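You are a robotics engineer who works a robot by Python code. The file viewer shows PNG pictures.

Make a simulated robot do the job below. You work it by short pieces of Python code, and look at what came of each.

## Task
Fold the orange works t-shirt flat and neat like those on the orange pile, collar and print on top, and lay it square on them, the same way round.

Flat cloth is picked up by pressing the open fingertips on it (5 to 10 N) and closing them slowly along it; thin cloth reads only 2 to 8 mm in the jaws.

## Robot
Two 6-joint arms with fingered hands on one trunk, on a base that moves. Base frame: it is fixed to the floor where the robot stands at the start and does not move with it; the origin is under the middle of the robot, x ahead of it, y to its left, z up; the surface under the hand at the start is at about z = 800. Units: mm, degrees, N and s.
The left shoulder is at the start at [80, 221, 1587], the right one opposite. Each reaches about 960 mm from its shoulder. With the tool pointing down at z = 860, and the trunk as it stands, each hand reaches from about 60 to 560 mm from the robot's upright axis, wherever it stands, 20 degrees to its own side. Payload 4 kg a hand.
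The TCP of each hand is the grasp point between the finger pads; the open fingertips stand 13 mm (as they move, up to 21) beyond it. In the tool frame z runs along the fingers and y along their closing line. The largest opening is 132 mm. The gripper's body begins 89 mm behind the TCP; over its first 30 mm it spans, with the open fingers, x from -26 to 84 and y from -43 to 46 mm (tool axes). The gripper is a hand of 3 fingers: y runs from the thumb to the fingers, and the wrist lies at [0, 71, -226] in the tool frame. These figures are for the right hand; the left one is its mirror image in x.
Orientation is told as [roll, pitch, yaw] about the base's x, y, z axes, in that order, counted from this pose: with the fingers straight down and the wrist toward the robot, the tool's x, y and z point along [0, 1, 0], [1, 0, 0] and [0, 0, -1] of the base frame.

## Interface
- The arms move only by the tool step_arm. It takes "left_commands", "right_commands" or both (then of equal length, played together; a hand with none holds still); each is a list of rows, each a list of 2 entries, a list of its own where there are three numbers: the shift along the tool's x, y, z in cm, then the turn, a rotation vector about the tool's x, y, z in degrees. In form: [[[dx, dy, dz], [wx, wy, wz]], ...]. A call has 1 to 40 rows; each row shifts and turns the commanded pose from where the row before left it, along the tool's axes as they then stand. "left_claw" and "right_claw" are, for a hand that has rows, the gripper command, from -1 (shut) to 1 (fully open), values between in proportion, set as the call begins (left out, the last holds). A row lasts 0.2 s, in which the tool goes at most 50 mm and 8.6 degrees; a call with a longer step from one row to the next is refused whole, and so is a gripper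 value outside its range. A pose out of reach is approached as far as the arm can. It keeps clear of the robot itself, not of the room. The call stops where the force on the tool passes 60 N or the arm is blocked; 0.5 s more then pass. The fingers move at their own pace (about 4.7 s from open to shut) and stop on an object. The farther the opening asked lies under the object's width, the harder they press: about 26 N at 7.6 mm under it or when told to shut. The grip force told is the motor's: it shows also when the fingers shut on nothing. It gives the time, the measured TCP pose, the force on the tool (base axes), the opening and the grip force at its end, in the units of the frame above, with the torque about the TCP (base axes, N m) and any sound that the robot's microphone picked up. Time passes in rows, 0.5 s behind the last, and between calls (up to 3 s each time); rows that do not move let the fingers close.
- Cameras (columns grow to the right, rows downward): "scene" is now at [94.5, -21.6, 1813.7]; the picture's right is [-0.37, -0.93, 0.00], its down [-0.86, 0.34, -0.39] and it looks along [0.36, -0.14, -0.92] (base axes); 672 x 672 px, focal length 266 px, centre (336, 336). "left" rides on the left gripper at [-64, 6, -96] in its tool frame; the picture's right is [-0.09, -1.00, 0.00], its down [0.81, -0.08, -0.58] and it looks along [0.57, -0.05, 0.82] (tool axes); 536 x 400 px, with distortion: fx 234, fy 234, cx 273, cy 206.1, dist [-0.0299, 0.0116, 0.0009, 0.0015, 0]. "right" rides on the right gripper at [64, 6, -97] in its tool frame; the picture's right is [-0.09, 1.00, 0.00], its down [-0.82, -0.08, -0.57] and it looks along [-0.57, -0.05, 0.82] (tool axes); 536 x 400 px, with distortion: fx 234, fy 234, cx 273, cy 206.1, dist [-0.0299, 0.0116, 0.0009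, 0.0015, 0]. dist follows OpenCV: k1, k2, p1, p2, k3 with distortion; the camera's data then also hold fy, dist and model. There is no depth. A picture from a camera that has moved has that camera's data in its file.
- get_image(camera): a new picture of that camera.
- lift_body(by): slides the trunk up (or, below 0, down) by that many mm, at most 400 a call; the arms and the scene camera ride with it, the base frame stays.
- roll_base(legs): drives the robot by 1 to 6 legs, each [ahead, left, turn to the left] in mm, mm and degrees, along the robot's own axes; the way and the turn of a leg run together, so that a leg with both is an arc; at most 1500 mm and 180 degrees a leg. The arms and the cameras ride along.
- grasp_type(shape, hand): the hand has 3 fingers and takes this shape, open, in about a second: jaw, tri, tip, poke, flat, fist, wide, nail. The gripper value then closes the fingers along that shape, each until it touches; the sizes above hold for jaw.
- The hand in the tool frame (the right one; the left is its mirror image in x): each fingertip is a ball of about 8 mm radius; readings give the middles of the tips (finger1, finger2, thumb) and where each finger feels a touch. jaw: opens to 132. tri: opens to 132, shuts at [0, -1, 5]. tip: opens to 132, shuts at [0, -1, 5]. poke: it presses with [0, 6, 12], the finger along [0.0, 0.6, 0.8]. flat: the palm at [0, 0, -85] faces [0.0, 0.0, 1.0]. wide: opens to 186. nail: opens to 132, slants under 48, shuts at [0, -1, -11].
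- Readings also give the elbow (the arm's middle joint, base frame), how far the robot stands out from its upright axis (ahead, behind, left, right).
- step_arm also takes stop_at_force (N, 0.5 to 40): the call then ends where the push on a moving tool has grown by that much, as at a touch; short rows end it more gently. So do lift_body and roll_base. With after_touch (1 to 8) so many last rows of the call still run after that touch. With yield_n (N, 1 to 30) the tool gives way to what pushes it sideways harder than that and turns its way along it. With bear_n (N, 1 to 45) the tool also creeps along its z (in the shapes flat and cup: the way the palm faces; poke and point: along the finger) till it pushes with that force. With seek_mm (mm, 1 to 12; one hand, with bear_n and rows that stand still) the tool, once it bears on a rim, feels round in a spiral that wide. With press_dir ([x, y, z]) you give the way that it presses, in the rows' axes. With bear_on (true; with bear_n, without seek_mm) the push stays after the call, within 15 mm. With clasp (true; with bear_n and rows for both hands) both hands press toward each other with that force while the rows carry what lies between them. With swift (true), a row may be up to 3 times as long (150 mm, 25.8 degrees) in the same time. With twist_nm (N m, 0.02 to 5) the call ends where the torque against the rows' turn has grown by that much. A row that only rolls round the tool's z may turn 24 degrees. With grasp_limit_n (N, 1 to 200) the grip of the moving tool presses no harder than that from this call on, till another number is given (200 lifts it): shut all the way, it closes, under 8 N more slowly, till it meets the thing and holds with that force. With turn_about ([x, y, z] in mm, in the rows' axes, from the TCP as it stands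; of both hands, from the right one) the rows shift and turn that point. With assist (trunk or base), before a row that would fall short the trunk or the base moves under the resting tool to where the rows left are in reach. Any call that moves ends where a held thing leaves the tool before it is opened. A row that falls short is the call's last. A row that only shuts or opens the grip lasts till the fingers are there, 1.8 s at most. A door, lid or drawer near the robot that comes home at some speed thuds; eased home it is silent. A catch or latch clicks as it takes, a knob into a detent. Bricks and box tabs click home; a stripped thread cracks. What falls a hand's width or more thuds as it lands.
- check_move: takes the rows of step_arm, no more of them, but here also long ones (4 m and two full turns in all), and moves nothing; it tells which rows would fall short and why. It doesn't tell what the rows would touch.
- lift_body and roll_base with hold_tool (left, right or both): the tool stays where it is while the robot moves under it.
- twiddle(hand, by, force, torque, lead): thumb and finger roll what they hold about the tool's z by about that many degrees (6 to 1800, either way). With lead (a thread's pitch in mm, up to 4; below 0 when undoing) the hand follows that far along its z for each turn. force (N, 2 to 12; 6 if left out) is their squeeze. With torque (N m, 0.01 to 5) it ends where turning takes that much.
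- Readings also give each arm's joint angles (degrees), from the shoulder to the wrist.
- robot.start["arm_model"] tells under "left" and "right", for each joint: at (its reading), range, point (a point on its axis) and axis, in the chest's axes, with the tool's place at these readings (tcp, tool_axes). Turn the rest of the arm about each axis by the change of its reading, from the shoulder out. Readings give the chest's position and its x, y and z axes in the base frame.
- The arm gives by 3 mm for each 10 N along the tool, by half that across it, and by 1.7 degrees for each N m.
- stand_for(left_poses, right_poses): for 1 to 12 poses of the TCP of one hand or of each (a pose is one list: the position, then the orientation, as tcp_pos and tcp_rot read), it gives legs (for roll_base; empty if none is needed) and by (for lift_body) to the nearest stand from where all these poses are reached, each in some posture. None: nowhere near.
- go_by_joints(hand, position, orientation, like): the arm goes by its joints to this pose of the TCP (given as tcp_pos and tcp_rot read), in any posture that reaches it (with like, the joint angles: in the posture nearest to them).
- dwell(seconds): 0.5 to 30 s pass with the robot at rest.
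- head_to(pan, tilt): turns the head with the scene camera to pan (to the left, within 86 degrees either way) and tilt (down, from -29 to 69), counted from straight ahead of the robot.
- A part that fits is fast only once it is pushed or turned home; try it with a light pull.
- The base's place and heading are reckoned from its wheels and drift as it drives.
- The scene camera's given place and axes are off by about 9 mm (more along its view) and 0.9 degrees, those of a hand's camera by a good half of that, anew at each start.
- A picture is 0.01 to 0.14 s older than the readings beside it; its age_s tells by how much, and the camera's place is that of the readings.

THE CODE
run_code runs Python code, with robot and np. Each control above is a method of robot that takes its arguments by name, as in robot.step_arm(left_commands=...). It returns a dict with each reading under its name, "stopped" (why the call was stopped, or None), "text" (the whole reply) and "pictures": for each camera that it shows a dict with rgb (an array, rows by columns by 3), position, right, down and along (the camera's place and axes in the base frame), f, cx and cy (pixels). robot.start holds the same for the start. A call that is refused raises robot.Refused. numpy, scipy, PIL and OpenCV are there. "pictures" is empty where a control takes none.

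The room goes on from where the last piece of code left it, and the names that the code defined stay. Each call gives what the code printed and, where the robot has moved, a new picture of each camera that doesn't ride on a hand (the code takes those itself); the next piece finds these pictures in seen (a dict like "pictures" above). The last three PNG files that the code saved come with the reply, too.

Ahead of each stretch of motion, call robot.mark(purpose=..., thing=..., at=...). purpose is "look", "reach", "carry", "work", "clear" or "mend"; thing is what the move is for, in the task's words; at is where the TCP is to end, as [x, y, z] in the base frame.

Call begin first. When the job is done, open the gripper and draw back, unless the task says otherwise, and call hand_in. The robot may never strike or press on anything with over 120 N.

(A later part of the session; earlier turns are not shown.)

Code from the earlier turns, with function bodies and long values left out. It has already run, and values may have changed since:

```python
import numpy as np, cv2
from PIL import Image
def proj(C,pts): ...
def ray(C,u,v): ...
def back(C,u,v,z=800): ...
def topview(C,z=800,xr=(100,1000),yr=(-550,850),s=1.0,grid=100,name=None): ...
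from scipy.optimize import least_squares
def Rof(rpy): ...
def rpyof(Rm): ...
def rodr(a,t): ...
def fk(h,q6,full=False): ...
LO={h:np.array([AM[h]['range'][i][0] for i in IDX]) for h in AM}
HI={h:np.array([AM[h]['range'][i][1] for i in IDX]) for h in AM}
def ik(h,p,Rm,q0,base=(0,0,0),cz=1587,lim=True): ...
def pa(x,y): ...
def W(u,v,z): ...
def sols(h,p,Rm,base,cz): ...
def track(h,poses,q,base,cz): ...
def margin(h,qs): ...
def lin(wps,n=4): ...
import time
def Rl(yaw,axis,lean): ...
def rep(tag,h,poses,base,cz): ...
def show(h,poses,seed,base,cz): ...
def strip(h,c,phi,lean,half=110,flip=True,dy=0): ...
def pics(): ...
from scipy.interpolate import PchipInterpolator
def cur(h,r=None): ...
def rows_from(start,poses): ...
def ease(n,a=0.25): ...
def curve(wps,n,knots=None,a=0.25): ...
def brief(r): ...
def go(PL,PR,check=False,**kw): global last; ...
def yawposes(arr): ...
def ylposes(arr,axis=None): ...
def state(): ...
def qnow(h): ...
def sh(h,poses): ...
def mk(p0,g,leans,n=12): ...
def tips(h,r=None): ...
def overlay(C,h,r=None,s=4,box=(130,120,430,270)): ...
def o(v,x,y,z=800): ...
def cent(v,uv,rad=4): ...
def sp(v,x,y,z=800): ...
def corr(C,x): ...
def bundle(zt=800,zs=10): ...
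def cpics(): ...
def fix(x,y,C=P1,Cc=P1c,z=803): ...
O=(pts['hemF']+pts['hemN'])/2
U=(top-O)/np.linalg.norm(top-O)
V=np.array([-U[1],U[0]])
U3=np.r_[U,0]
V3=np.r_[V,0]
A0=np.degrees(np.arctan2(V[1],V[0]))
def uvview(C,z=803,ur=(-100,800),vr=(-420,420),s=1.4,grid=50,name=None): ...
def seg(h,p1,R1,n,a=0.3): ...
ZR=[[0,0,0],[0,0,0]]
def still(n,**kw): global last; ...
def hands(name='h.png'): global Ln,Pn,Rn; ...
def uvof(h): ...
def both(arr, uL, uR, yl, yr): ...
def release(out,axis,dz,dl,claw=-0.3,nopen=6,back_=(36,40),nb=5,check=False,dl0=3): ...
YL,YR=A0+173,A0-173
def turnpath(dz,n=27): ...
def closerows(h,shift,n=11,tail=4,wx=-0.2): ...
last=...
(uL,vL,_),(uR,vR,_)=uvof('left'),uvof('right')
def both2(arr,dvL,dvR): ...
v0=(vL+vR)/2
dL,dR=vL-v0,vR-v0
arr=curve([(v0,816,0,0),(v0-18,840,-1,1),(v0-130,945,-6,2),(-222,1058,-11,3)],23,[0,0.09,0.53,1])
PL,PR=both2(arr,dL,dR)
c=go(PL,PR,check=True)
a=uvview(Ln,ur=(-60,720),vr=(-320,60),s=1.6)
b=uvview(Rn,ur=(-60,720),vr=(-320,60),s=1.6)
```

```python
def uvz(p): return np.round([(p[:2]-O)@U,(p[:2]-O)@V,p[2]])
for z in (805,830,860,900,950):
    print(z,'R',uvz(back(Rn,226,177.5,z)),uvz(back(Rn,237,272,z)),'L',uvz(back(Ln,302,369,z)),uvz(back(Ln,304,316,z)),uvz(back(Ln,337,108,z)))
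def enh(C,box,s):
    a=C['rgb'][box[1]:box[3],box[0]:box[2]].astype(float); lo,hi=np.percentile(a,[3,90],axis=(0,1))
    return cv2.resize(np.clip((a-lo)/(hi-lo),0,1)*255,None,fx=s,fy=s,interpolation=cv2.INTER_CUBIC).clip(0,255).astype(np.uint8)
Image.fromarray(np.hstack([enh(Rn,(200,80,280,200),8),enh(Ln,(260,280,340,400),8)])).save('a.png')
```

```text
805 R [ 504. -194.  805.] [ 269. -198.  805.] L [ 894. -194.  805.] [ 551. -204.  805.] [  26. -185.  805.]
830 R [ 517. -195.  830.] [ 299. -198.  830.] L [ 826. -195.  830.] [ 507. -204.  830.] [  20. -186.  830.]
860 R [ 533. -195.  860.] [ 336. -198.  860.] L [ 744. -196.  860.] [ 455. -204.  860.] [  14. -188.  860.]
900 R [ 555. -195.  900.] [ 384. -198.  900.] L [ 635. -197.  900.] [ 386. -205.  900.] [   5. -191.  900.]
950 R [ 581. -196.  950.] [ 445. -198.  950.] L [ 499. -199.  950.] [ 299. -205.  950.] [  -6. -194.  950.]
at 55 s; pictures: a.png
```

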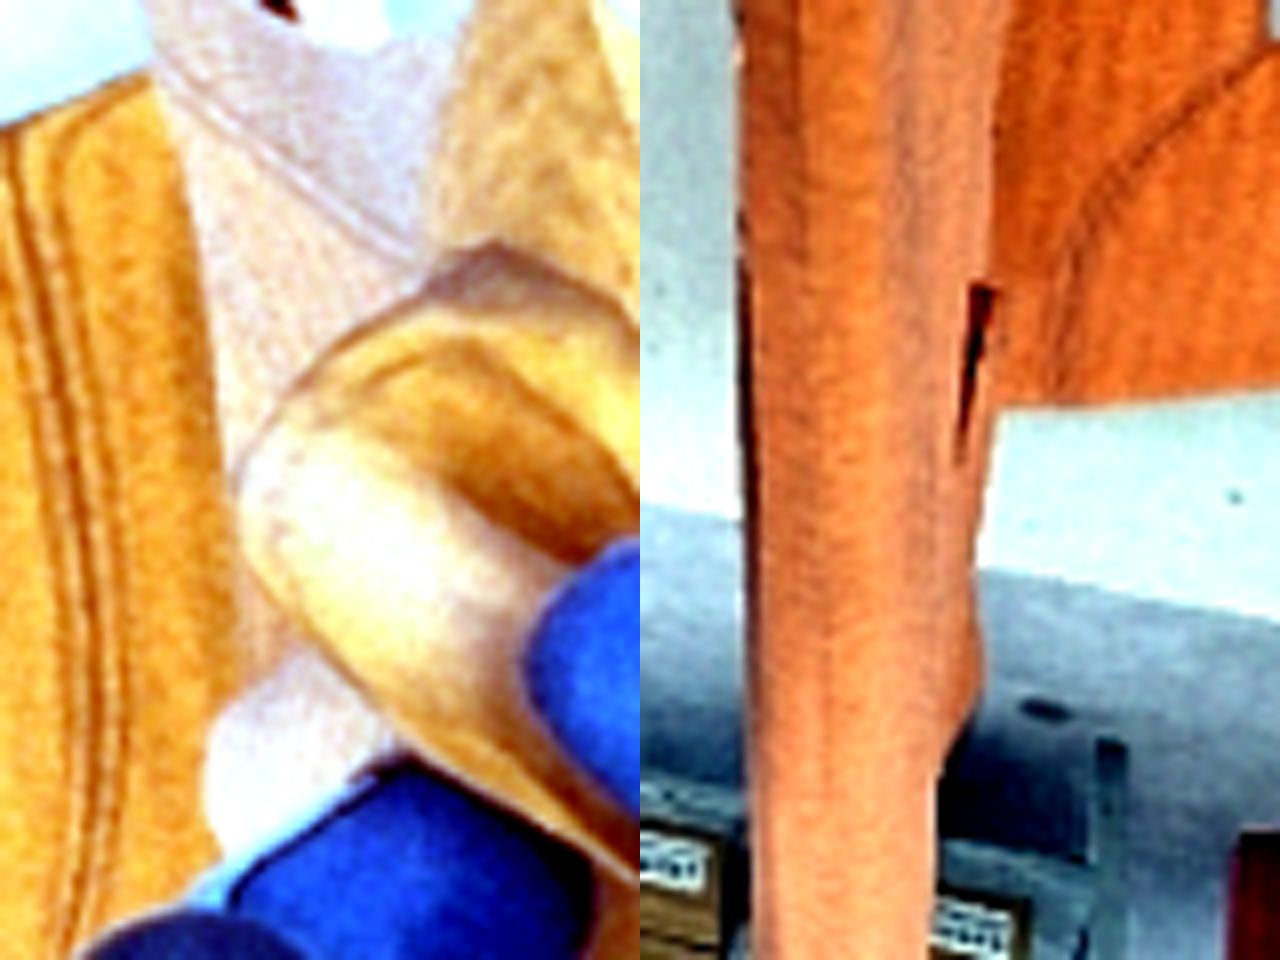

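```python
arr=curve([(-223,1056.5,-11,3),(-244,1075,-19,3)],4,a=0.3)
PL,PR=both2(arr,dL,dR)
sh('left',PL[-1:]);sh('right',PR[-1:])
c=go(PL,PR,check=True)
if 'short' not in c['text']:
    robot.mark(purpose='work',thing='orange works t-shirt, far side fold',at=[float(x) for x in PL[-1][0]])
    go(PL,PR); hands(); uvview(Pn,name='t.png')
    a=uvview(Ln,ur=(-60,720),vr=(-320,60),s=1.6); b=uvview(Rn,ur=(-60,720),vr=(-320,60),s=1.6)
    Image.fromarray(np.vstack([a,b])).save('a.png')
```

```text
[ 252.  234. 1075.] [  30.  -14.  141.   15. -111.  150.] 0
    [ 366. -369. 1075.] [  18.  -18.  144.   11. -107.  161.] 0
every row is in reach
left fingertips at the last pose, as now bent (base frame): [[244.0, 246.0, 1072.0], [245.0, 222.0, 1074.0], [256.0, 235.0, 1070.0]]
right fingertips at the last pose, as now bent (base frame): [[365.0, -381.0, 1070.0], [358.0, -358.0, 1072.0], [374.0, -366.0, 1068.0]]
t 57.8 stopped None
left [ 252.5  234.3 1075. ] uv 16.8 -245.9 [2.3, -19.1, -177.1] F [0.4, -0.4, -1.5] T [-0.13, 0.09, -0.01] w 0.0 26.4 [[-12.1, 6.9, 4.9], [12.8, 7.9, 4.1], [-0.6, -5.3, 3.1]] [30.2, -14.3, 0.0, 141.6, 15.3, -110.9, 150.4]
right [ 366.6 -368.2 1075.1] uv 630.0 -241.4 [-2.4, -18.8, -162.5] F [0.6, 1.2, -0.4] T [-0.06, 0.14, 0.01] w 0.0 26.0 [[12.2, 4.8, 5.5], [-11.6, 4.0, 5.7], [0.2, -10.6, 4.4]] [18.6, -18.7, 0.0, 145.0, 11.1, -107.3, 161.2]
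chest [42.8, -146.0, 1507.1]
at 58 s; pictures: scene, h.png, t.png, a.png
```

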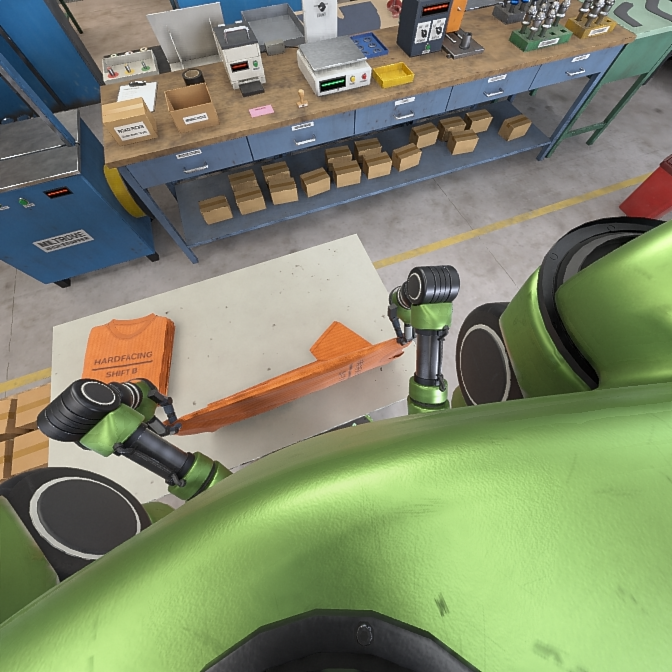

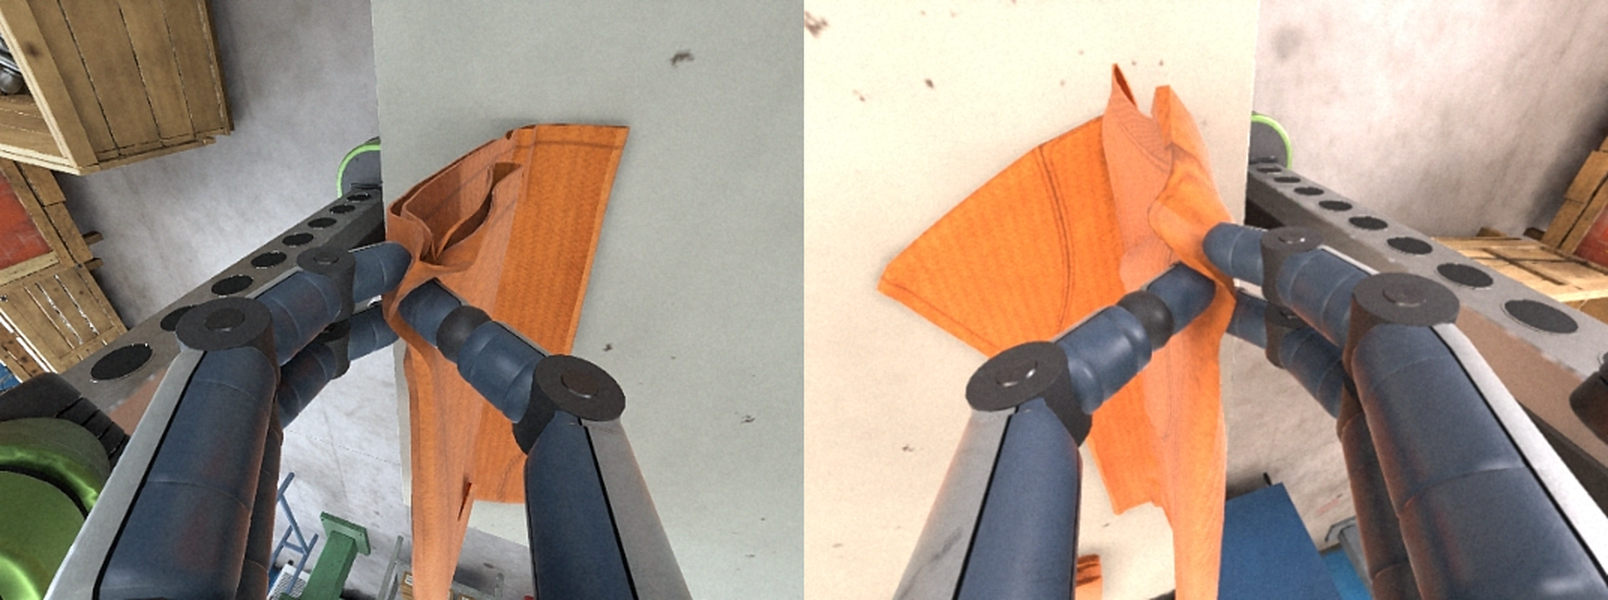

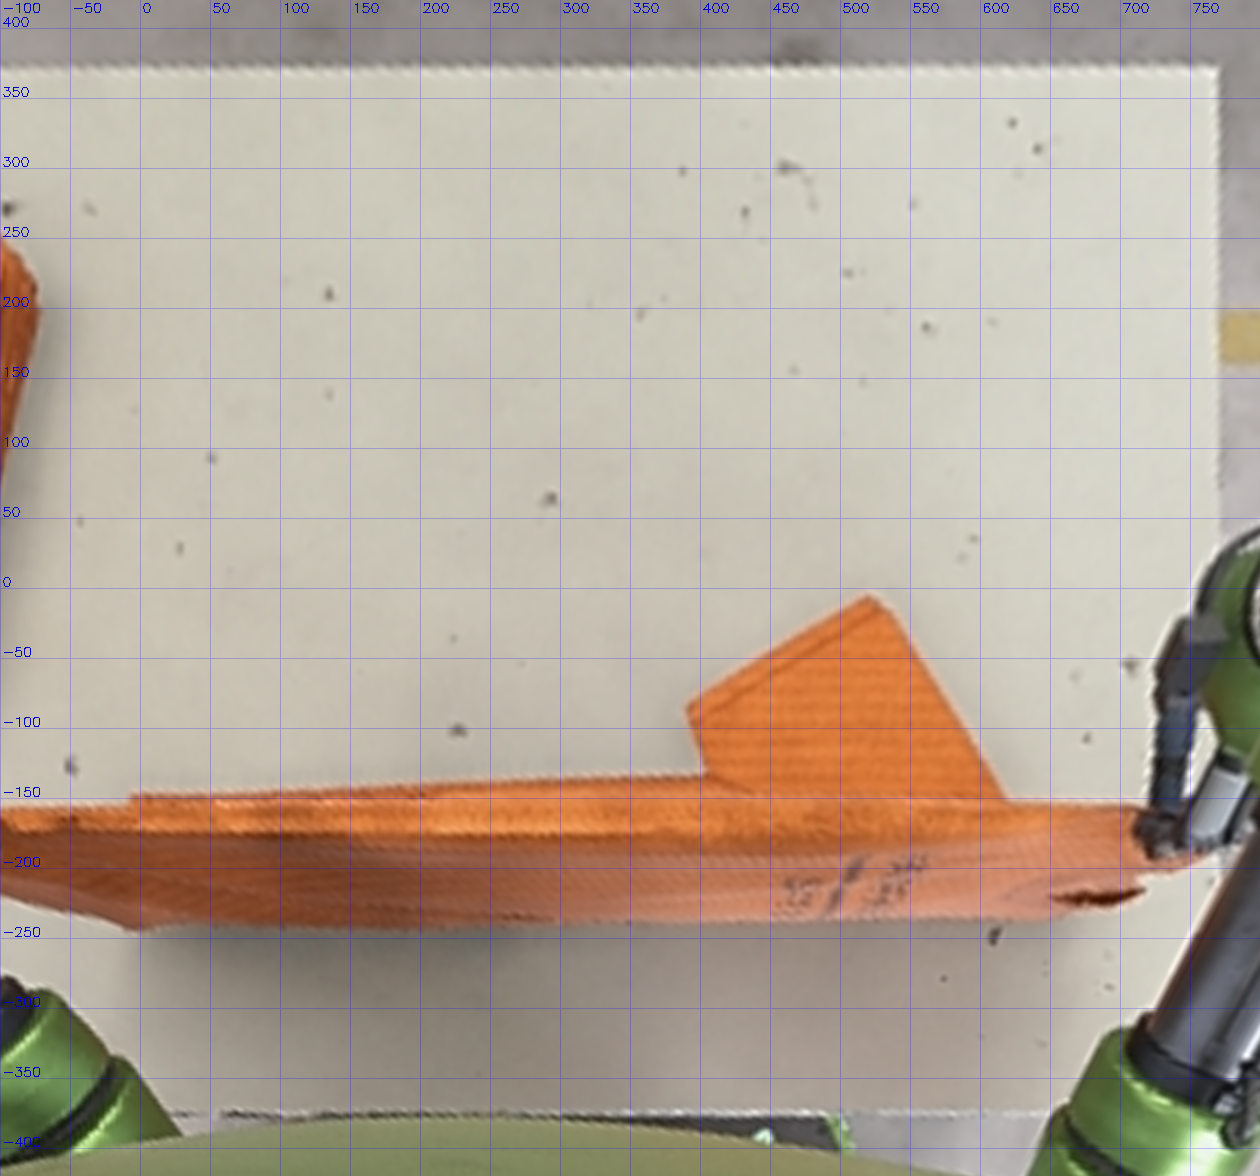

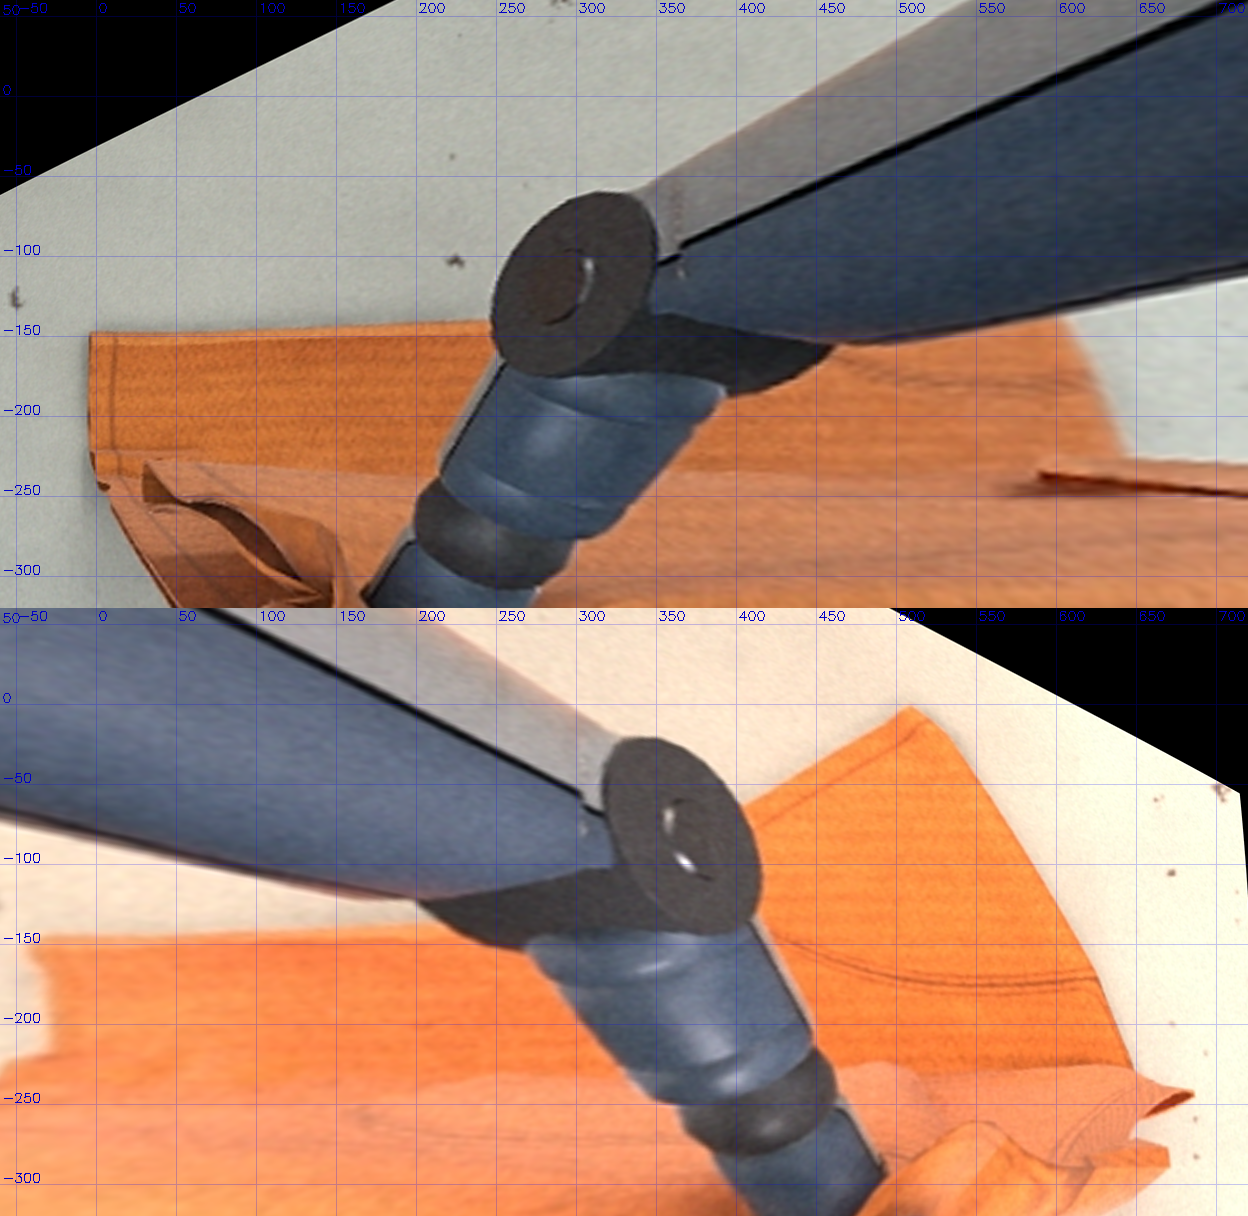

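```python
wp=[(-243.5,1075,-19,3),(-215,1061,-19,3),(-177,1027,-20,3),(-135,972,-22,3),(-100,920,-25,3),(-55,880,-28,3),(-15,845,-30,3),(12,825,-31,3)]
arr=curve(wp,23,a=0.16)
PL,PR=both2(arr,dL,dR)
c=go(PL,PR,check=True)
if 'short' not in c['text']:
    robot.mark(purpose='work',thing='orange works t-shirt, far side fold',at=[float(x) for x in PL[-1][0]])
    go(PL,PR); hands(); uvview(Pn,vr=(-330,200),name='t.png')
```

```text
every row is in reach
left fingertips at the last pose, as now bent (base frame): [[495.0, 291.0, 823.0], [497.0, 268.0, 826.0], [507.0, 280.0, 820.0]]
right fingertips at the last pose, as now bent (base frame): [[615.0, -337.0, 821.0], [609.0, -314.0, 824.0], [624.0, -321.0, 817.0]]
t 64.5 stopped None
left [504.6 279.8 824.9] uv 17.1 10.3 [4.2, -30.6, -177.8] F [-0.3, 0.4, -1.0] T [-0.27, 0.14, 0.02] w 0.0 26.1 [[-12.1, 6.9, 4.9], [12.8, 7.9, 4.1], [-0.6, -5.3, 3.1]] [13.0, 27.1, 0.0, 46.2, 7.1, -65.7, 158.1]
right [ 617.9 -323.5  824.7] uv 630.9 13.8 [-4.1, -30.9, -161.5] F [-1.0, 0.3, 1.0] T [0.01, -0.07, 0.02] w 0.0 26.3 [[12.2, 4.8, 5.5], [-11.6, 4.0, 5.7], [0.2, -10.6, 4.4]] [8.1, 24.6, 0.0, 50.3, 6.0, -66.8, 164.8]
chest [45.8, -145.3, 1507.1]
at 65 s; pictures: scene, h.png, t.png
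```

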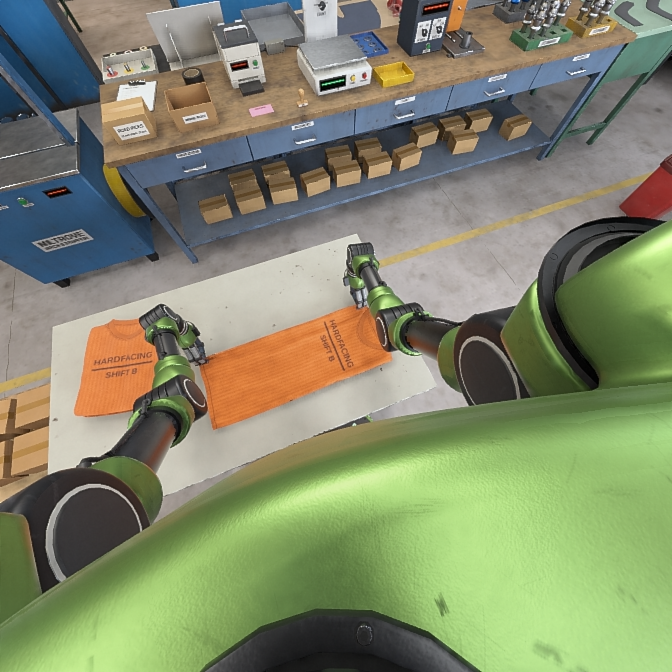

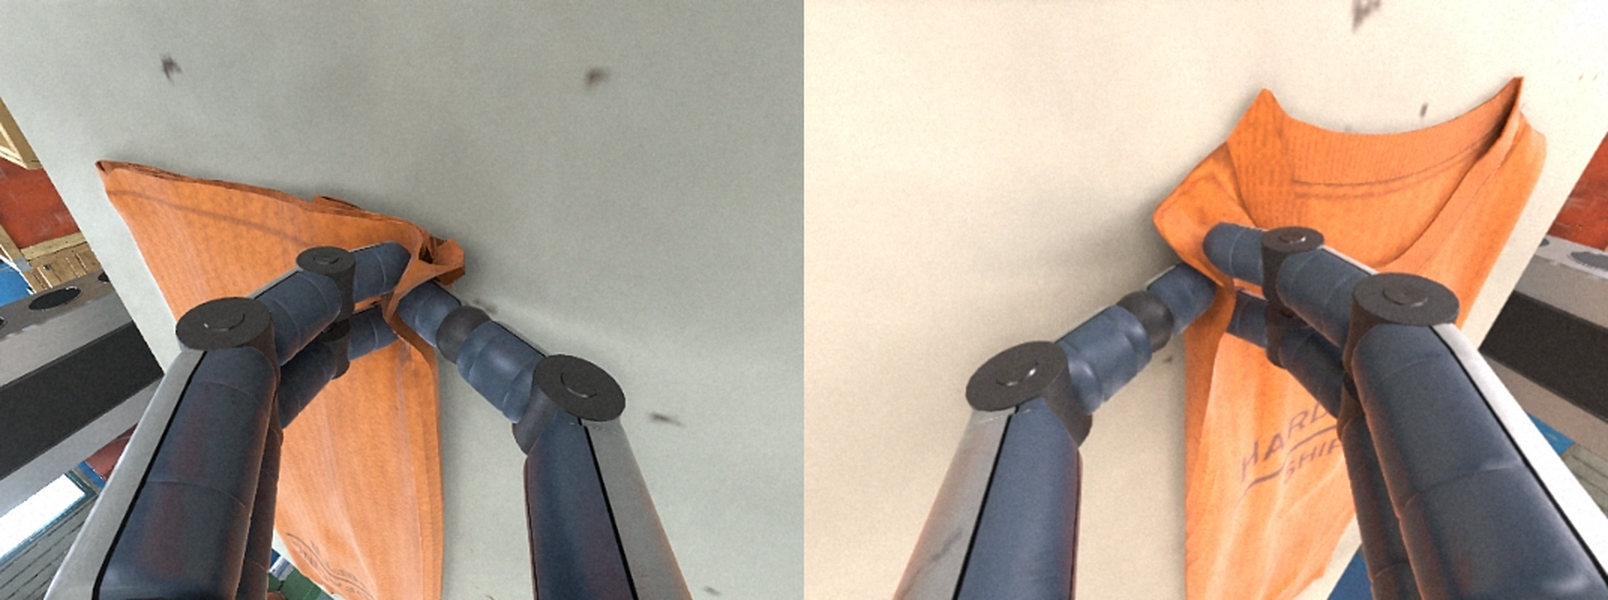

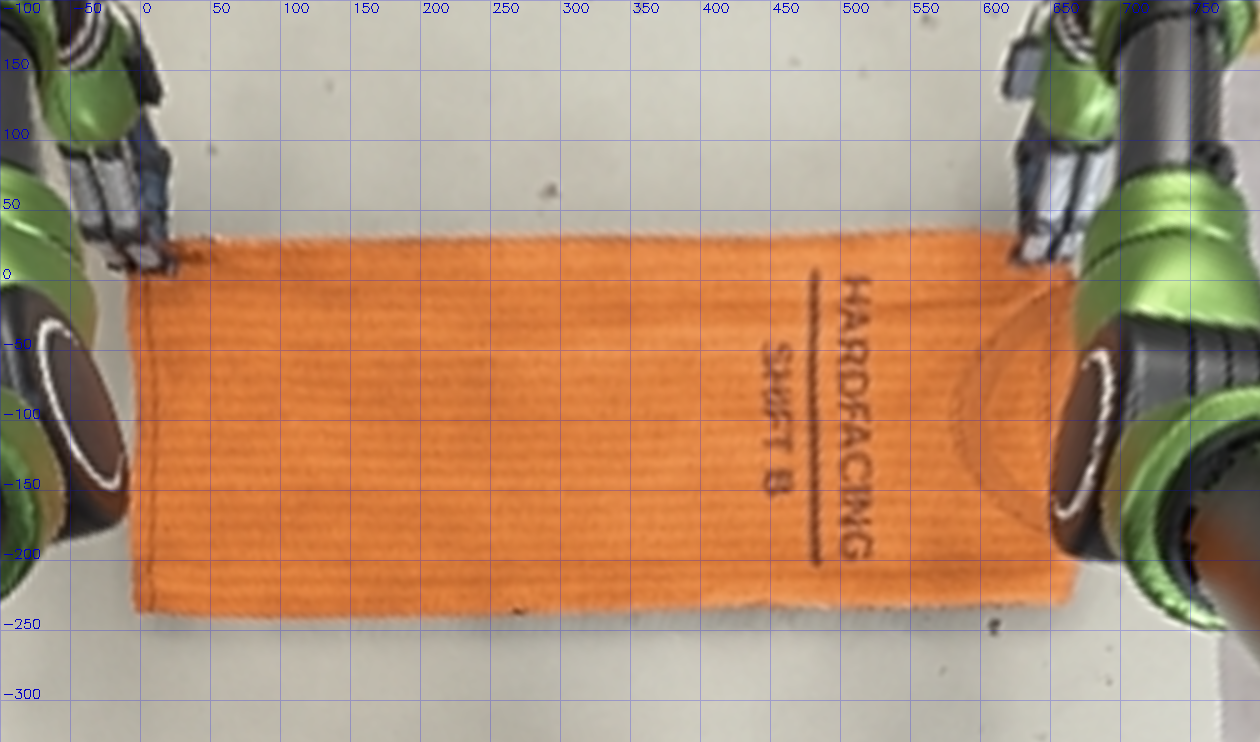

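```python
arr=curve([(12,825,-31,3),(18,823.5,-31,3)],2,a=0.3)
PL,PR=both2(arr,dL,dR)
go(PL,PR)
c=release(V3,U3,7,12,check=True,back_=(32,42))
if 'short' not in c['text']:
    robot.mark(purpose='clear',thing='orange works t-shirt, far side fold',at=[float(x) for x in W(17,51,873)])
    release(V3,U3,7,12,back_=(32,42)); hands(); uvview(Pn,vr=(-330,200),name='t.png')
```

```text
t 65.4 stopped None
left [510.  282.1 823.2] uv 15.8 16.0 [4.2, -30.6, -177.8] F [-0.8, -0.6, -1.1] T [-0.15, 0.07, 0.01] w 0.0 26.7 [[-12.1, 6.9, 4.9], [12.8, 7.9, 4.1], [-0.6, -5.3, 3.1]] [13.0, 28.8, 0.0, 43.2, 7.2, -64.4, 158.0]
right [ 624.2 -321.7  823.6] uv 630.3 20.4 [-4.1, -30.9, -161.5] F [-1.2, 0.0, 1.1] T [0.07, -0.1, -0.02] w 0.0 26.6 [[12.2, 4.8, 5.5], [-11.6, 4.0, 5.7], [0.2, -10.6, 4.4]] [8.0, 26.1, 0.0, 47.7, 6.0, -65.7, 164.8]
chest [46.3, -145.2, 1507.1]
every row is in reach
left fingertips at the last pose, as now bent (base frame): [[536.0, 299.0, 869.0], [537.0, 275.0, 871.0], [549.0, 288.0, 868.0]]
right fingertips at the last pose, as now bent (base frame): [[657.0, -329.0, 868.0], [650.0, -306.0, 870.0], [667.0, -313.0, 867.0]]
t 68.2 stopped None
left [544.5 287.9 872.1] uv 16.3 51.0 [2.1, -16.2, -177.0] F [-0.4, 0.0, -1.3] T [-0.03, -0.01, -0.04] w 47.4 0.0 [[-12.4, 32.0, 5.2], [11.3, 30.7, 4.8], [-0.7, -31.9, 4.1]] [13.6, 20.1, 0.0, 66.6, 11.1, -65.1, 156.7]
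right [ 658.8 -316.2  873. ] uv 631.1 55.4 [-2.0, -16.0, -162.4] F [-0.4, -0.5, 0.6] T [0.04, -0.03, -0.02] w 46.9 0.1 [[12.4, 31.1, 5.4], [-13.0, 31.2, 5.4], [-0.1, -32.7, 4.1]] [8.5, 17.8, 0.0, 70.1, 8.4, -65.0, 163.8]
chest [45.8, -145.3, 1507.1]
at 68 s; pictures: scene, h.png, t.png
```

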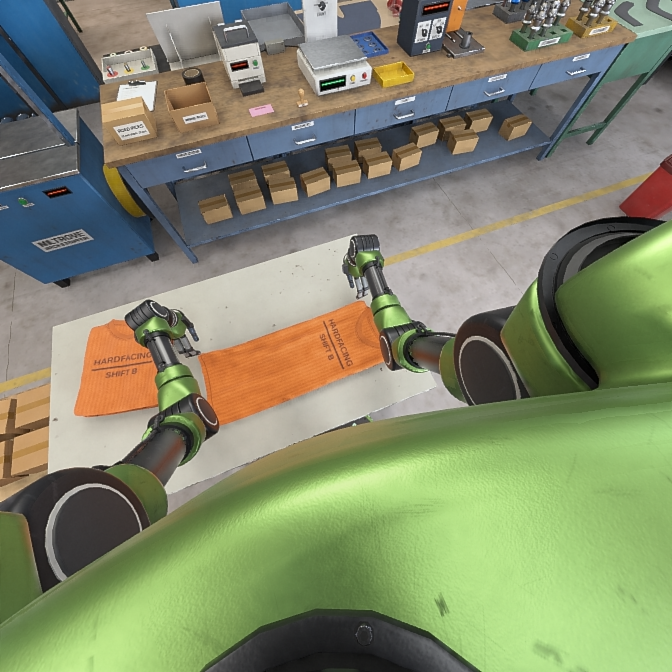

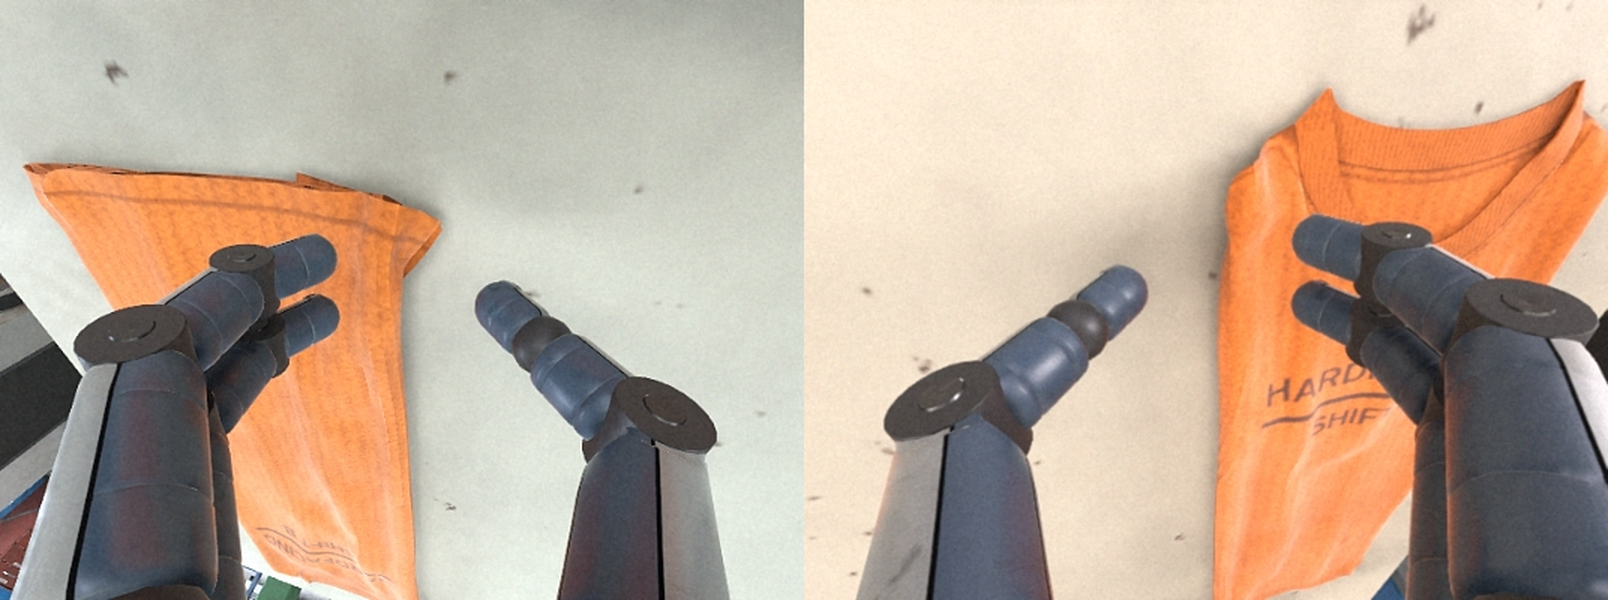

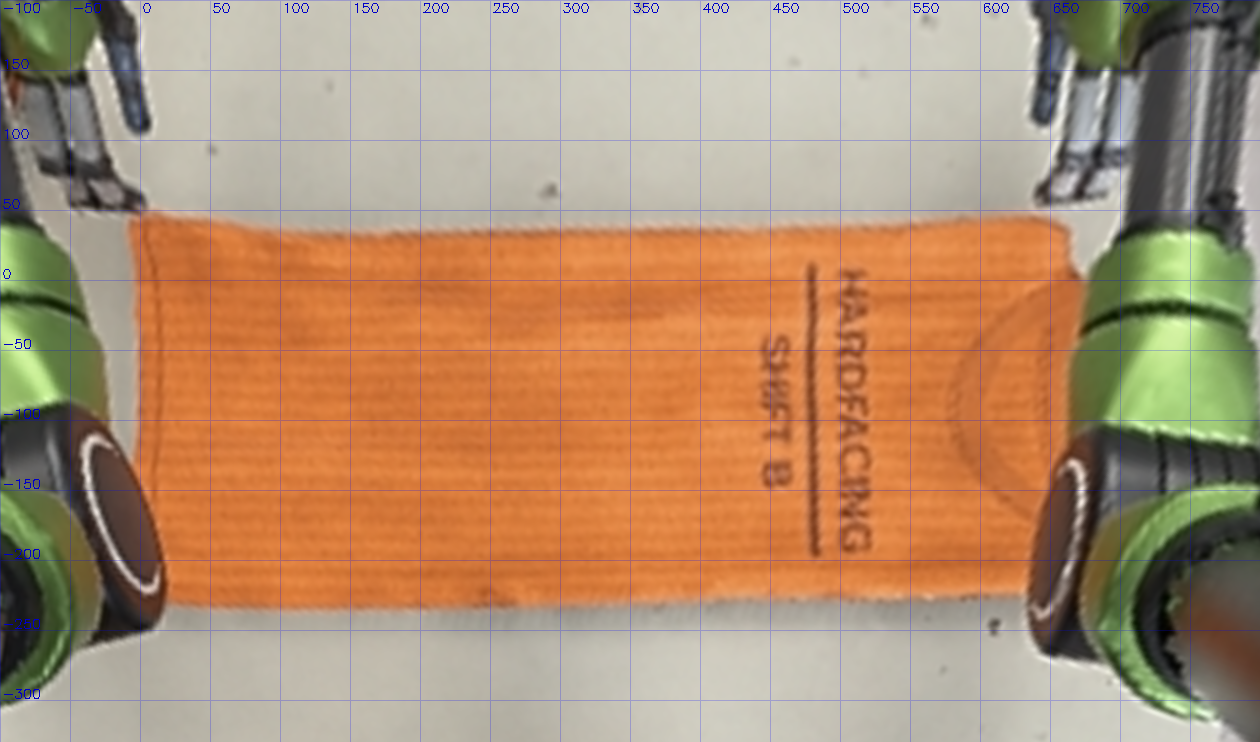

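```python
b,cz=state(); print(b,cz)
HALF=97; UF=332; VC=-98.5
ph0=A0-90+0.9      # strip heading
PH1=-1.5
def pair(c,phi,lean,half=HALF):
    return strip('left',c,phi,lean,half),strip('right',c,phi,lean,half)
def evalpath(arr,base,cz,seeds):
    out={}
    for k,h in enumerate(('left','right')):
        q=seeds[k]; qs=[]
        for x in arr:
            q,e=ik(h,*pair(x[:3],x[3],x[4])[k],q,base,cz,lim=False); qs.append(np.r_[q,e])
        out[h]=np.array(qs)
    return out
wp=[np.r_[W(UF,VC,896),ph0,0],np.r_[W(UF,VC+3,1020),ph0,3],np.r_[W(UF-5,VC+20,1140),ph0+2,12],np.r_[W(UF-60,VC+85,1200),ph0+25,30],np.r_[W(UF-125,VC+150,1215),ph0+55,45],np.r_[W(UF-175,VC+185,1218),PH1,52]]
arr=curve(wp,14,[0,0.2,0.4,0.6,0.8,1],a=0.1)
o_=evalpath(arr,b,1587,[[-18,27,48,42,-67,94],[-26,-10,95,38,-70,107]])
for x,l_,r_ in zip(arr,o_['left'],o_['right']): print(x.round(0),l_.round(0),r_.round(0))
for dy in (430,470):
    B2=(b[0]-dy*np.sin(np.radians(b[2])),b[1]+dy*np.cos(np.radians(b[2])),b[2]); print(B2)
    lay=[(640,545,1218,PH1,52),(775,545,1205,PH1,54),(700,545,1160,PH1,50),(600,545,1075,PH1,45),(500,545,975,PH1,41),(392,545,878,PH1,38),(355,545,925,PH1,24)]
    o2=evalpath(np.array(lay),B2,1587,[o_['left'][-1][:6],o_['right'][-1][:6]])
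    for x,l_,r_ in zip(lay,o2['left'],o2['right']): print(x,l_.round(0),r_.round(0))
```

```text
(37.6, -146.6, 10.9) 1507.1
[454. -49. 914. -79.   0.] [-17.  15.  66.  41. -72.  97.   0.] [-34. -11.  95.  36. -64. 113.   0.]
[455. -49. 963. -79.   1.] [-16.  13.  76.  40. -79. 102.   0.] [-34. -12. 104.  33. -71. 119.   0.]
[ 457.  -49. 1011.  -79.    3.] [-15.  12.  84.  41. -85. 106.   0.] [-35. -11. 112.  30. -79. 125.   0.]
[ 460.  -48. 1062.  -79.    5.] [-14.  13.  91.  43. -90. 110.   0.] [-36.  -8. 118.  28. -88. 130.   0.]
[ 466.  -45. 1112.  -78.    9.] [-12.  15.  97.  47. -95. 115.   0.] [-38.  -3. 123.  25. -99. 135.   0.]
[ 476.  -38. 1148.  -76.   13.] [ -9.  16.  99.  52. -96. 117.   0.] [ -39.    3.  123.   22. -108.  137.    0.]
[ 496.  -15. 1177.  -68.   20.] [ -2.  16. 101.  58. -93. 120.   0.] [ -41.   10.  119.   19. -118.  131.    0.]
[ 521.   17. 1197.  -57.   28.] [  5.  15. 103.  63. -86. 122.   0.] [ -43.   17.  113.   14. -125.  119.    0.]
[ 543.   46. 1206.  -46.   35.] [ 11.  12. 105.  66. -78. 123.   0.] [ -44.   21.  107.    6. -127.  104.    0.]
[ 565.   77. 1212.  -33.   41.] [ 15.   8. 107.  67. -67. 123.   0.] [ -45.   23.  103.   -1. -126.   88.    0.]
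[ 582.  105. 1215.  -22.   46.] [ 18.   4. 110.  67. -57. 123.   0.] [ -44.   25.  100.   -6. -123.   74.    0.]
[ 594.  128. 1217.  -13.   49.] [ 19.   1. 111.  66. -47. 123.   0.] [ -44.   25.   97.   -9. -119.   62.    0.]
[ 603.  149. 1218.   -4.   51.] [ 19.  -1. 113.  63. -38. 124.   0.] [ -43.   26.   95.  -11. -115.   53.    0.]
[ 6.050e+02  1.560e+02  1.218e+03 -1.000e+00  5.200e+01] [ 18.  -2. 113.  61. -36. 125.   0.] [ -42.   27.   94.  -11. -114.   50.    0.]
(np.float64(-43.711040485653264), np.float64(275.6422464594708), 10.9)
(640, 545, 1218, -1.5, 52) [  7.  12.  97.  52. -25. 132.   0.] [ -31.   35.   81.   -8. -106.   40.    0.]
(775, 545, 1205, -1.5, 54) [  3.  32.  62.  89. -16.  92.   0.] [-23.  54.  41.  -8. -84.  36.   0.]
(700, 545, 1160, -1.5, 50) [  5.  20.  76.  70. -19. 111.   0.] [-27.  42.  59.  -6. -93.  38.   0.]
(600, 545, 1075, -1.5, 45) [  9.   7.  84.  75. -22. 104.   0.] [-32.  29.  69.  -3. -94.  44.   0.]
(500, 545, 975, -1.5, 41) [ 14.  -4.  81.  95. -26.  80.   0.] [-38.  19.  68.  -1. -87.  51.   0.]
(392, 545, 878, -1.5, 38) [ 23. -11.  71. 110. -37.  57.   0.] [-48.  13.  60.   2. -75.  60.   0.]
(355, 545, 925, -1.5, 24) [ 23. -17.  94.  64. -36. 104.   0.] [-46.  12.  73.  14. -93.  58.   0.]
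(np.float64(-51.27485820524891), np.float64(314.9205949673285), 10.9)
(640, 545, 1218, -1.5, 52) [  2.  11.  97.  42. -22. 140.   0.] [ -27.   32.   86.   -8. -108.   36.    0.]
(775, 545, 1205, -1.5, 54) [ -1.  32.  62.  88. -12.  93.   0.] [-20.  50.  49.  -7. -87.  32.   0.]
(700, 545, 1160, -1.5, 50) [  1.  20.  77.  63. -15. 118.   0.] [-23.  38.  65.  -6. -95.  35.   0.]
(600, 545, 1075, -1.5, 45) [  3.   6.  85.  70. -16. 110.   0.] [-28.  25.  74.  -3. -96.  40.   0.]
(500, 545, 975, -1.5, 41) [  7.  -5.  82.  99. -19.  77.   0.] [-35.  15.  74.  -1. -88.  47.   0.]
(392, 545, 878, -1.5, 38) [ 14. -12.  73. 119. -30.  51.   0.] [-44.   8.  67.   2. -77.  56.   0.]
(355, 545, 925, -1.5, 24) [ 14. -19.  95.  60. -28. 111.   0.] [-42.   7.  79.  13. -96.  55.   0.]
at 68 s; pictures: none, as the robot has not moved
```

```python
np.set_printoptions(suppress=True,linewidth=200)
def liftwp():
    return [np.r_[W(UF,VC,896),ph0,0],np.r_[W(UF,VC+5,1020),ph0,8],np.r_[W(UF-8,VC+35,1132),ph0+2,25],np.r_[W(UF-60,VC+115,1168),ph0+25,45],np.r_[W(UF-120,VC+180,1190),ph0+55,54],np.r_[W(UF-165,VC+215,1218),PH1,56]]
arr=curve(liftwp(),16,[0,0.2,0.4,0.6,0.8,1],a=0.1)
o_=evalpath(arr,b,1587,[[-18,27,48,42,-67,94],[-26,-10,95,38,-70,107]])
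for x,l_,r_ in zip(arr,o_['left'],o_['right']): print(x.round(0),l_.round(0),r_.round(0))
```

```text
[454. -49. 910. -79.   0.] [-16.  15.  65.  41. -71.  96.   0.] [-34. -11.  94.  36. -64. 113.   0.]
[455. -49. 951. -79.   3.] [-15.  13.  74.  42. -77.  99.   0.] [-35. -11. 102.  32. -70. 120.   0.]
[457. -49. 993. -79.   6.] [-14.  12.  81.  44. -82. 102.   0.] [-37. -10. 108.  28. -78. 126.   0.]
[ 460.  -48. 1035.  -79.    9.] [-12.  12.  87.  48. -87. 105.   0.] [-39.  -7. 113.  24. -86. 131.   0.]
[ 468.  -45. 1080.  -78.   15.] [ -9.  13.  91.  54. -90. 107.   0.] [-41.  -3. 116.  19. -97. 135.   0.]
[ 480.  -39. 1118.  -77.   21.] [ -6.  15.  93.  61. -92. 109.   0.] [ -43.    4.  116.   15. -107.  137.    0.]
[ 495.  -30. 1140.  -75.   28.] [ -2.  16.  92.  67. -91. 109.   0.] [ -45.    9.  112.   10. -114.  136.    0.]
[ 519.   -8. 1153.  -68.   36.] [  3.  16.  90.  74. -87. 107.   0.] [ -46.   15.  106.    4. -118.  127.    0.]
[ 546.   19. 1164.  -58.   43.] [  9.  15.  89.  80. -80. 106.   0.] [ -47.   19.  100.   -3. -120.  115.    0.]
[ 568.   44. 1173.  -48.   47.] [ 13.  13.  91.  83. -73. 105.   0.] [ -47.   21.   97.   -8. -120.  103.    0.]
[ 588.   69. 1180.  -38.   51.] [ 15.  10.  93.  85. -64. 104.   0.] [ -47.   22.   95.  -12. -118.   90.    0.]
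[ 605.   93. 1187.  -27.   53.] [ 17.   7.  97.  85. -55. 104.   0.] [ -46.   23.   94.  -15. -115.   77.    0.]
[ 617.  114. 1196.  -18.   55.] [ 17.   4. 101.  82. -47. 106.   0.] [ -44.   24.   93.  -15. -112.   67.    0.]
[ 627.  132. 1205.  -10.   56.] [ 17.   2. 104.  78. -39. 109.   0.] [ -42.   25.   93.  -15. -110.   57.    0.]
[ 634.  147. 1215.   -4.   56.] [ 16.   1. 107.  72. -32. 115.   0.] [ -41.   27.   92.  -14. -109.   50.    0.]
[ 636.  151. 1218.   -1.   56.] [ 16.   0. 108.  69. -30. 117.   0.] [ -40.   27.   92.  -13. -109.   47.    0.]
at 68 s; pictures: none, as the robot has not moved
```

```python
from scipy.optimize import minimize
phs=[ph0,ph0,ph0+2,ph0+22,ph0+45,ph0+65,PH1]; zs=[896,1020,1135,1162,1170,1190,1218]
def mkwp(x):
    us=[UF,UF,UF+x[0],UF+x[1],UF+x[2],UF+x[3],UF+x[4]]; vs=[VC,VC+x[5]*0.2,VC+x[5],VC+x[6],VC+x[7],VC+x[8],VC+x[9]]; le=[0,x[10]*0.35,x[10],x[11],x[12],x[13],x[14]]
    return [np.r_[W(u,v,z),p,l] for u,v,z,p,l in zip(us,vs,zs,phs,le)]
KN=np.linspace(0,1,7)
def resid(x):
    wp=np.array(mkwp(x)); arr=PchipInterpolator(KN,wp,axis=0)(np.linspace(0.25,1,10))
    o_=evalpath(arr,b,1587,[[-12,13,87,48,-87,105],[-37,-7,113,24,-86,131]])
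    out=[]
    for h in o_:
        q=o_[h][:,:6]; out+= [np.clip(LO[h]+7-q,0,None).ravel(),np.clip(q-HI[h]+7,0,None).ravel(),o_[h][:,6],np.clip(24-np.abs(q[:,4]),0,None),np.clip(35-q[:,2],0,None)]
    out+=[np.diff(wp[:,:2],2,axis=0).ravel()/40,np.diff(wp[:,4],2)/8,[x[0]/20,x[5]/30,(x[14]-55)/4,(x[4]+150)/60]]
    return np.concatenate(out)
x0=np.array([0,-10,-50,-110,-150,30,110,180,215,220,8,30,48,55,56.])
t0=time.time(); s=least_squares(resid,x0,diff_step=None,x_scale=10,jac=lambda x:np.array([(resid(x+2*e)-resid(x-2*e))/4 for e in np.eye(len(x))]).T,max_nfev=12); print(time.time()-t0,s.cost,s.x.round(0))
XL=s.x
arr=curve(mkwp(XL),16,KN,a=0.1)
o_=evalpath(arr,b,1587,[[-18,27,48,42,-67,94],[-26,-10,95,38,-70,107]])
for x,l_,r_ in zip(arr,o_['left'],o_['right']): print(x.round(0),l_.round(0),r_.round(0))
```

```text
13.716183185577393 8.621168538489723 [ -33. -132. -197. -206. -194.   54.  157.  251.  320.  382.    6.   12.   24.   39.   54.]
[454. -49. 913. -79.   0.] [-17.  15.  65.  41. -72.  96.   0.] [-34. -11.  95.  36. -64. 113.   0.]
[457. -49. 961. -79.   1.] [-16.  13.  75.  40. -78. 102.   0.] [-34. -12. 104.  34. -71. 119.   0.]
[ 463.  -48. 1012.  -79.    2.] [-15.  14.  83.  40. -85. 106.   0.] [-34. -10. 111.  32. -79. 124.   0.]
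[ 473.  -41. 1066.  -79.    3.] [-14.  15.  89.  41. -91. 111.   0.] [-34.  -7. 117.  30. -88. 129.   0.]
[ 489.  -21. 1117.  -78.    5.] [-11.  19.  93.  44. -97. 114.   0.] [-35.   0. 119.  29. -97. 133.   0.]
[ 512.    6. 1142.  -75.    7.] [ -6.  22.  91.  46. -99. 114.   0.] [ -36.    8.  115.   29. -102.  133.    0.]
[ 547.   58. 1155.  -67.    9.] [  1.  26.  86.  48. -97. 114.   0.] [ -36.   17.  104.   29. -106.  126.    0.]
[ 584.  108. 1162.  -57.   12.] [  8.  30.  80.  50. -91. 115.   0.] [ -37.   27.   90.   28. -108.  116.    0.]
[ 619.  148. 1166.  -47.   17.] [ 12.  33.  75.  52. -85. 115.   0.] [ -37.   36.   77.   25. -109.  104.    0.]
[ 653.  181. 1168.  -38.   22.] [ 16.  34.  71.  55. -76. 116.   0.] [ -37.   44.   62.   19. -107.   91.    0.]
[ 683.  197. 1173.  -29.   27.] [ 18.  33.  71.  57. -67. 118.   0.] [ -36.   50.   52.   13. -105.   79.    0.]
[ 710.  207. 1182.  -20.   33.] [ 18.  31.  73.  59. -57. 119.   0.] [ -36.   54.   45.    6. -101.   68.    0.]
[ 737.  210. 1192.  -13.   40.] [ 17.  29.  74.  62. -47. 119.   0.] [-35.  56.  41.   0. -97.  59.   0.]
[ 763.  210. 1202.   -7.   46.] [ 16.  27.  75.  66. -37. 116.   0.] [-34.  56.  40.  -5. -92.  52.   0.]
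[ 787.  210. 1214.   -3.   52.] [ 14.  27.  74.  75. -29. 108.   0.] [-33.  56.  39.  -9. -87.  46.   0.]
[ 795.  210. 1218.   -1.   54.] [ 14.  27.  73.  80. -26. 103.   0.] [-33.  56.  39. -10. -85.  45.   0.]
at 68 s; pictures: none, as the robot has not moved
```

```python
DY=430; lat=np.array([-np.sin(np.radians(b[2])),np.cos(np.radians(b[2])),0])
Eend=np.array([778,545,1205.])-DY*lat; print(Eend,uvz(Eend))
zs=[896,1020,1135,1162,1172,1188,1205]
ue,ve=uvz(Eend)[:2]
def mkwp(x):
    us=[UF,UF,UF+x[0],UF+x[1],UF+x[2],UF+x[3],ue]; vs=[VC,VC+x[4]*0.2,VC+x[4],VC+x[5],VC+x[6],VC+x[7],ve]; le=[0,x[8]*0.35,x[8],x[9],x[10],x[11],54]
    return [np.r_[W(u,v,z),p,l] for u,v,z,p,l in zip(us,vs,zs,phs,le)]
def resid(x):
    wp=np.array(mkwp(x)); arr=PchipInterpolator(KN,wp,axis=0)(np.linspace(0.25,1,10))
    o_=evalpath(arr,b,1587,[[-12,13,87,48,-87,105],[-37,-7,113,24,-86,131]])
    out=[]
    for h in o_:
        q=o_[h][:,:6]; out+= [np.clip(LO[h]+7-q,0,None).ravel(),np.clip(q-HI[h]+7,0,None).ravel(),o_[h][:,6],np.clip(20-np.abs(q[:,4]),0,None),np.clip(35-q[:,2],0,None)]
    out+=[np.diff(wp[:,:2],2,axis=0).ravel()/40,np.diff(wp[:,4],2)/8,[x[0]/10,x[4]/20]]
    return np.concatenate(out)
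x0=np.array([-10,-70,-110,-115,40,150,260,350,6,12,24,39.])
s=least_squares(resid,x0,x_scale=10,jac=lambda x:np.array([(resid(x+2*e)-resid(x-2*e))/4 for e in np.eye(len(x))]).T,max_nfev=12); print(s.cost,s.x.round(0))
XL=s.x
arr=curve(mkwp(XL),14,KN,a=0.1)
o_=evalpath(arr,b,1587,[[-18,27,48,42,-67,94],[-26,-10,95,38,-70,107]])
for x,l_,r_ in zip(arr,o_['left'],o_['right']): print(x.round(0),l_.round(0),r_.round(0))
# whole sequence through the robot's own check (trunk rise and step folded into the poses)
seq=[pair(W(UF,VC,870),ph0,0),pair(W(UF,VC,816),ph0,0)]
seq+=[pair(x[:3]-[0,0,80],x[3],x[4]) for x in arr]
lay=[(700,545,1150,PH1,50),(600,545,1070,PH1,45),(500,545,975,PH1,41),(392,545,878,PH1,38),(355,545,925,PH1,24)]
seq+=[pair(np.array(x[:3])-DY*lat-[0,0,80],x[3],x[4]) for x in lay]
go([s_[0] for s_ in seq],[s_[1] for s_ in seq],check=True)
```

```text
[ 859.31104049  122.75775354 1205.        ] [ 235.  331. 1205.]
22.653763154963958 [ -13. -116. -176. -155.   37.  159.  274.  355.    2.    7.   19.   35.]
[454. -49. 918. -79.   0.] [-17.  14.  66.  40. -72.  97.   0.] [-34. -11.  96.  36. -65. 114.   0.]
[457. -49. 976. -79.   0.] [-16.  13.  78.  39. -80. 104.   0.] [-34. -12. 106.  34. -73. 120.   0.]
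[ 463.  -48. 1034.  -79.    1.] [-16.  14.  87.  39. -88. 109.   0.] [-33. -11. 115.  32. -82. 125.   0.]
[ 473.  -41. 1098.  -78.    1.] [-15.  17.  93.  40. -95. 115.   0.] [-33.  -6. 122.  32. -92. 130.   0.]
[ 491.  -28. 1137.  -76.    2.] [-12.  20.  95.  41. -99. 118.   0.] [ -32.    0.  123.   33. -100.  132.    0.]
[ 535.   28. 1153.  -68.    4.] [ -4.  25.  89.  43. -98. 118.   0.] [ -33.   12.  111.   35. -105.  126.    0.]
[ 589.   93. 1162.  -57.    7.] [  4.  31.  80.  44. -92. 118.   0.] [ -33.   25.   93.   34. -108.  114.    0.]
[ 639.  142. 1167.  -46.   12.] [ 10.  36.  71.  46. -83. 118.   0.] [ -33.   37.   74.   30. -109.  100.    0.]
[ 687.  172. 1171.  -35.   18.] [ 13.  39.  64.  49. -73. 119.   0.] [ -32.   48.   55.   23. -107.   84.    0.]
[ 728.  172. 1178.  -25.   25.] [ 13.  37.  65.  51. -61. 123.   0.] [ -31.   54.   44.   14. -104.   69.    0.]
[ 766.  168. 1186.  -16.   33.] [ 12.  34.  68.  53. -48. 125.   0.] [-29.  58.  37.   6. -99.  57.   0.]
[ 805.  157. 1194.   -9.   42.] [  9.  33.  67.  58. -34. 122.   0.] [-28.  59.  34.  -1. -92.  47.   0.]
[ 845.  133. 1202.   -3.   51.] [  5.  32.  63.  75. -20. 106.   0.] [-25.  56.  38.  -7. -86.  38.   0.]
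[ 859.  123. 1205.   -1.   54.] [  3.  33.  61.  90. -15.  91.   0.] [-23.  55.  39.  -8. -83.  36.   0.]
every row is in reach
left fingertips at the last pose, as now bent (base frame): [[412.0, 233.0, 827.0], [413.0, 209.0, 827.0], [470.0, 219.0, 854.0]]
right fingertips at the last pose, as now bent (base frame): [[466.0, 38.0, 853.0], [465.0, 14.0, 853.0], [408.0, 28.0, 828.0]]
at 68 s; pictures: scene
```

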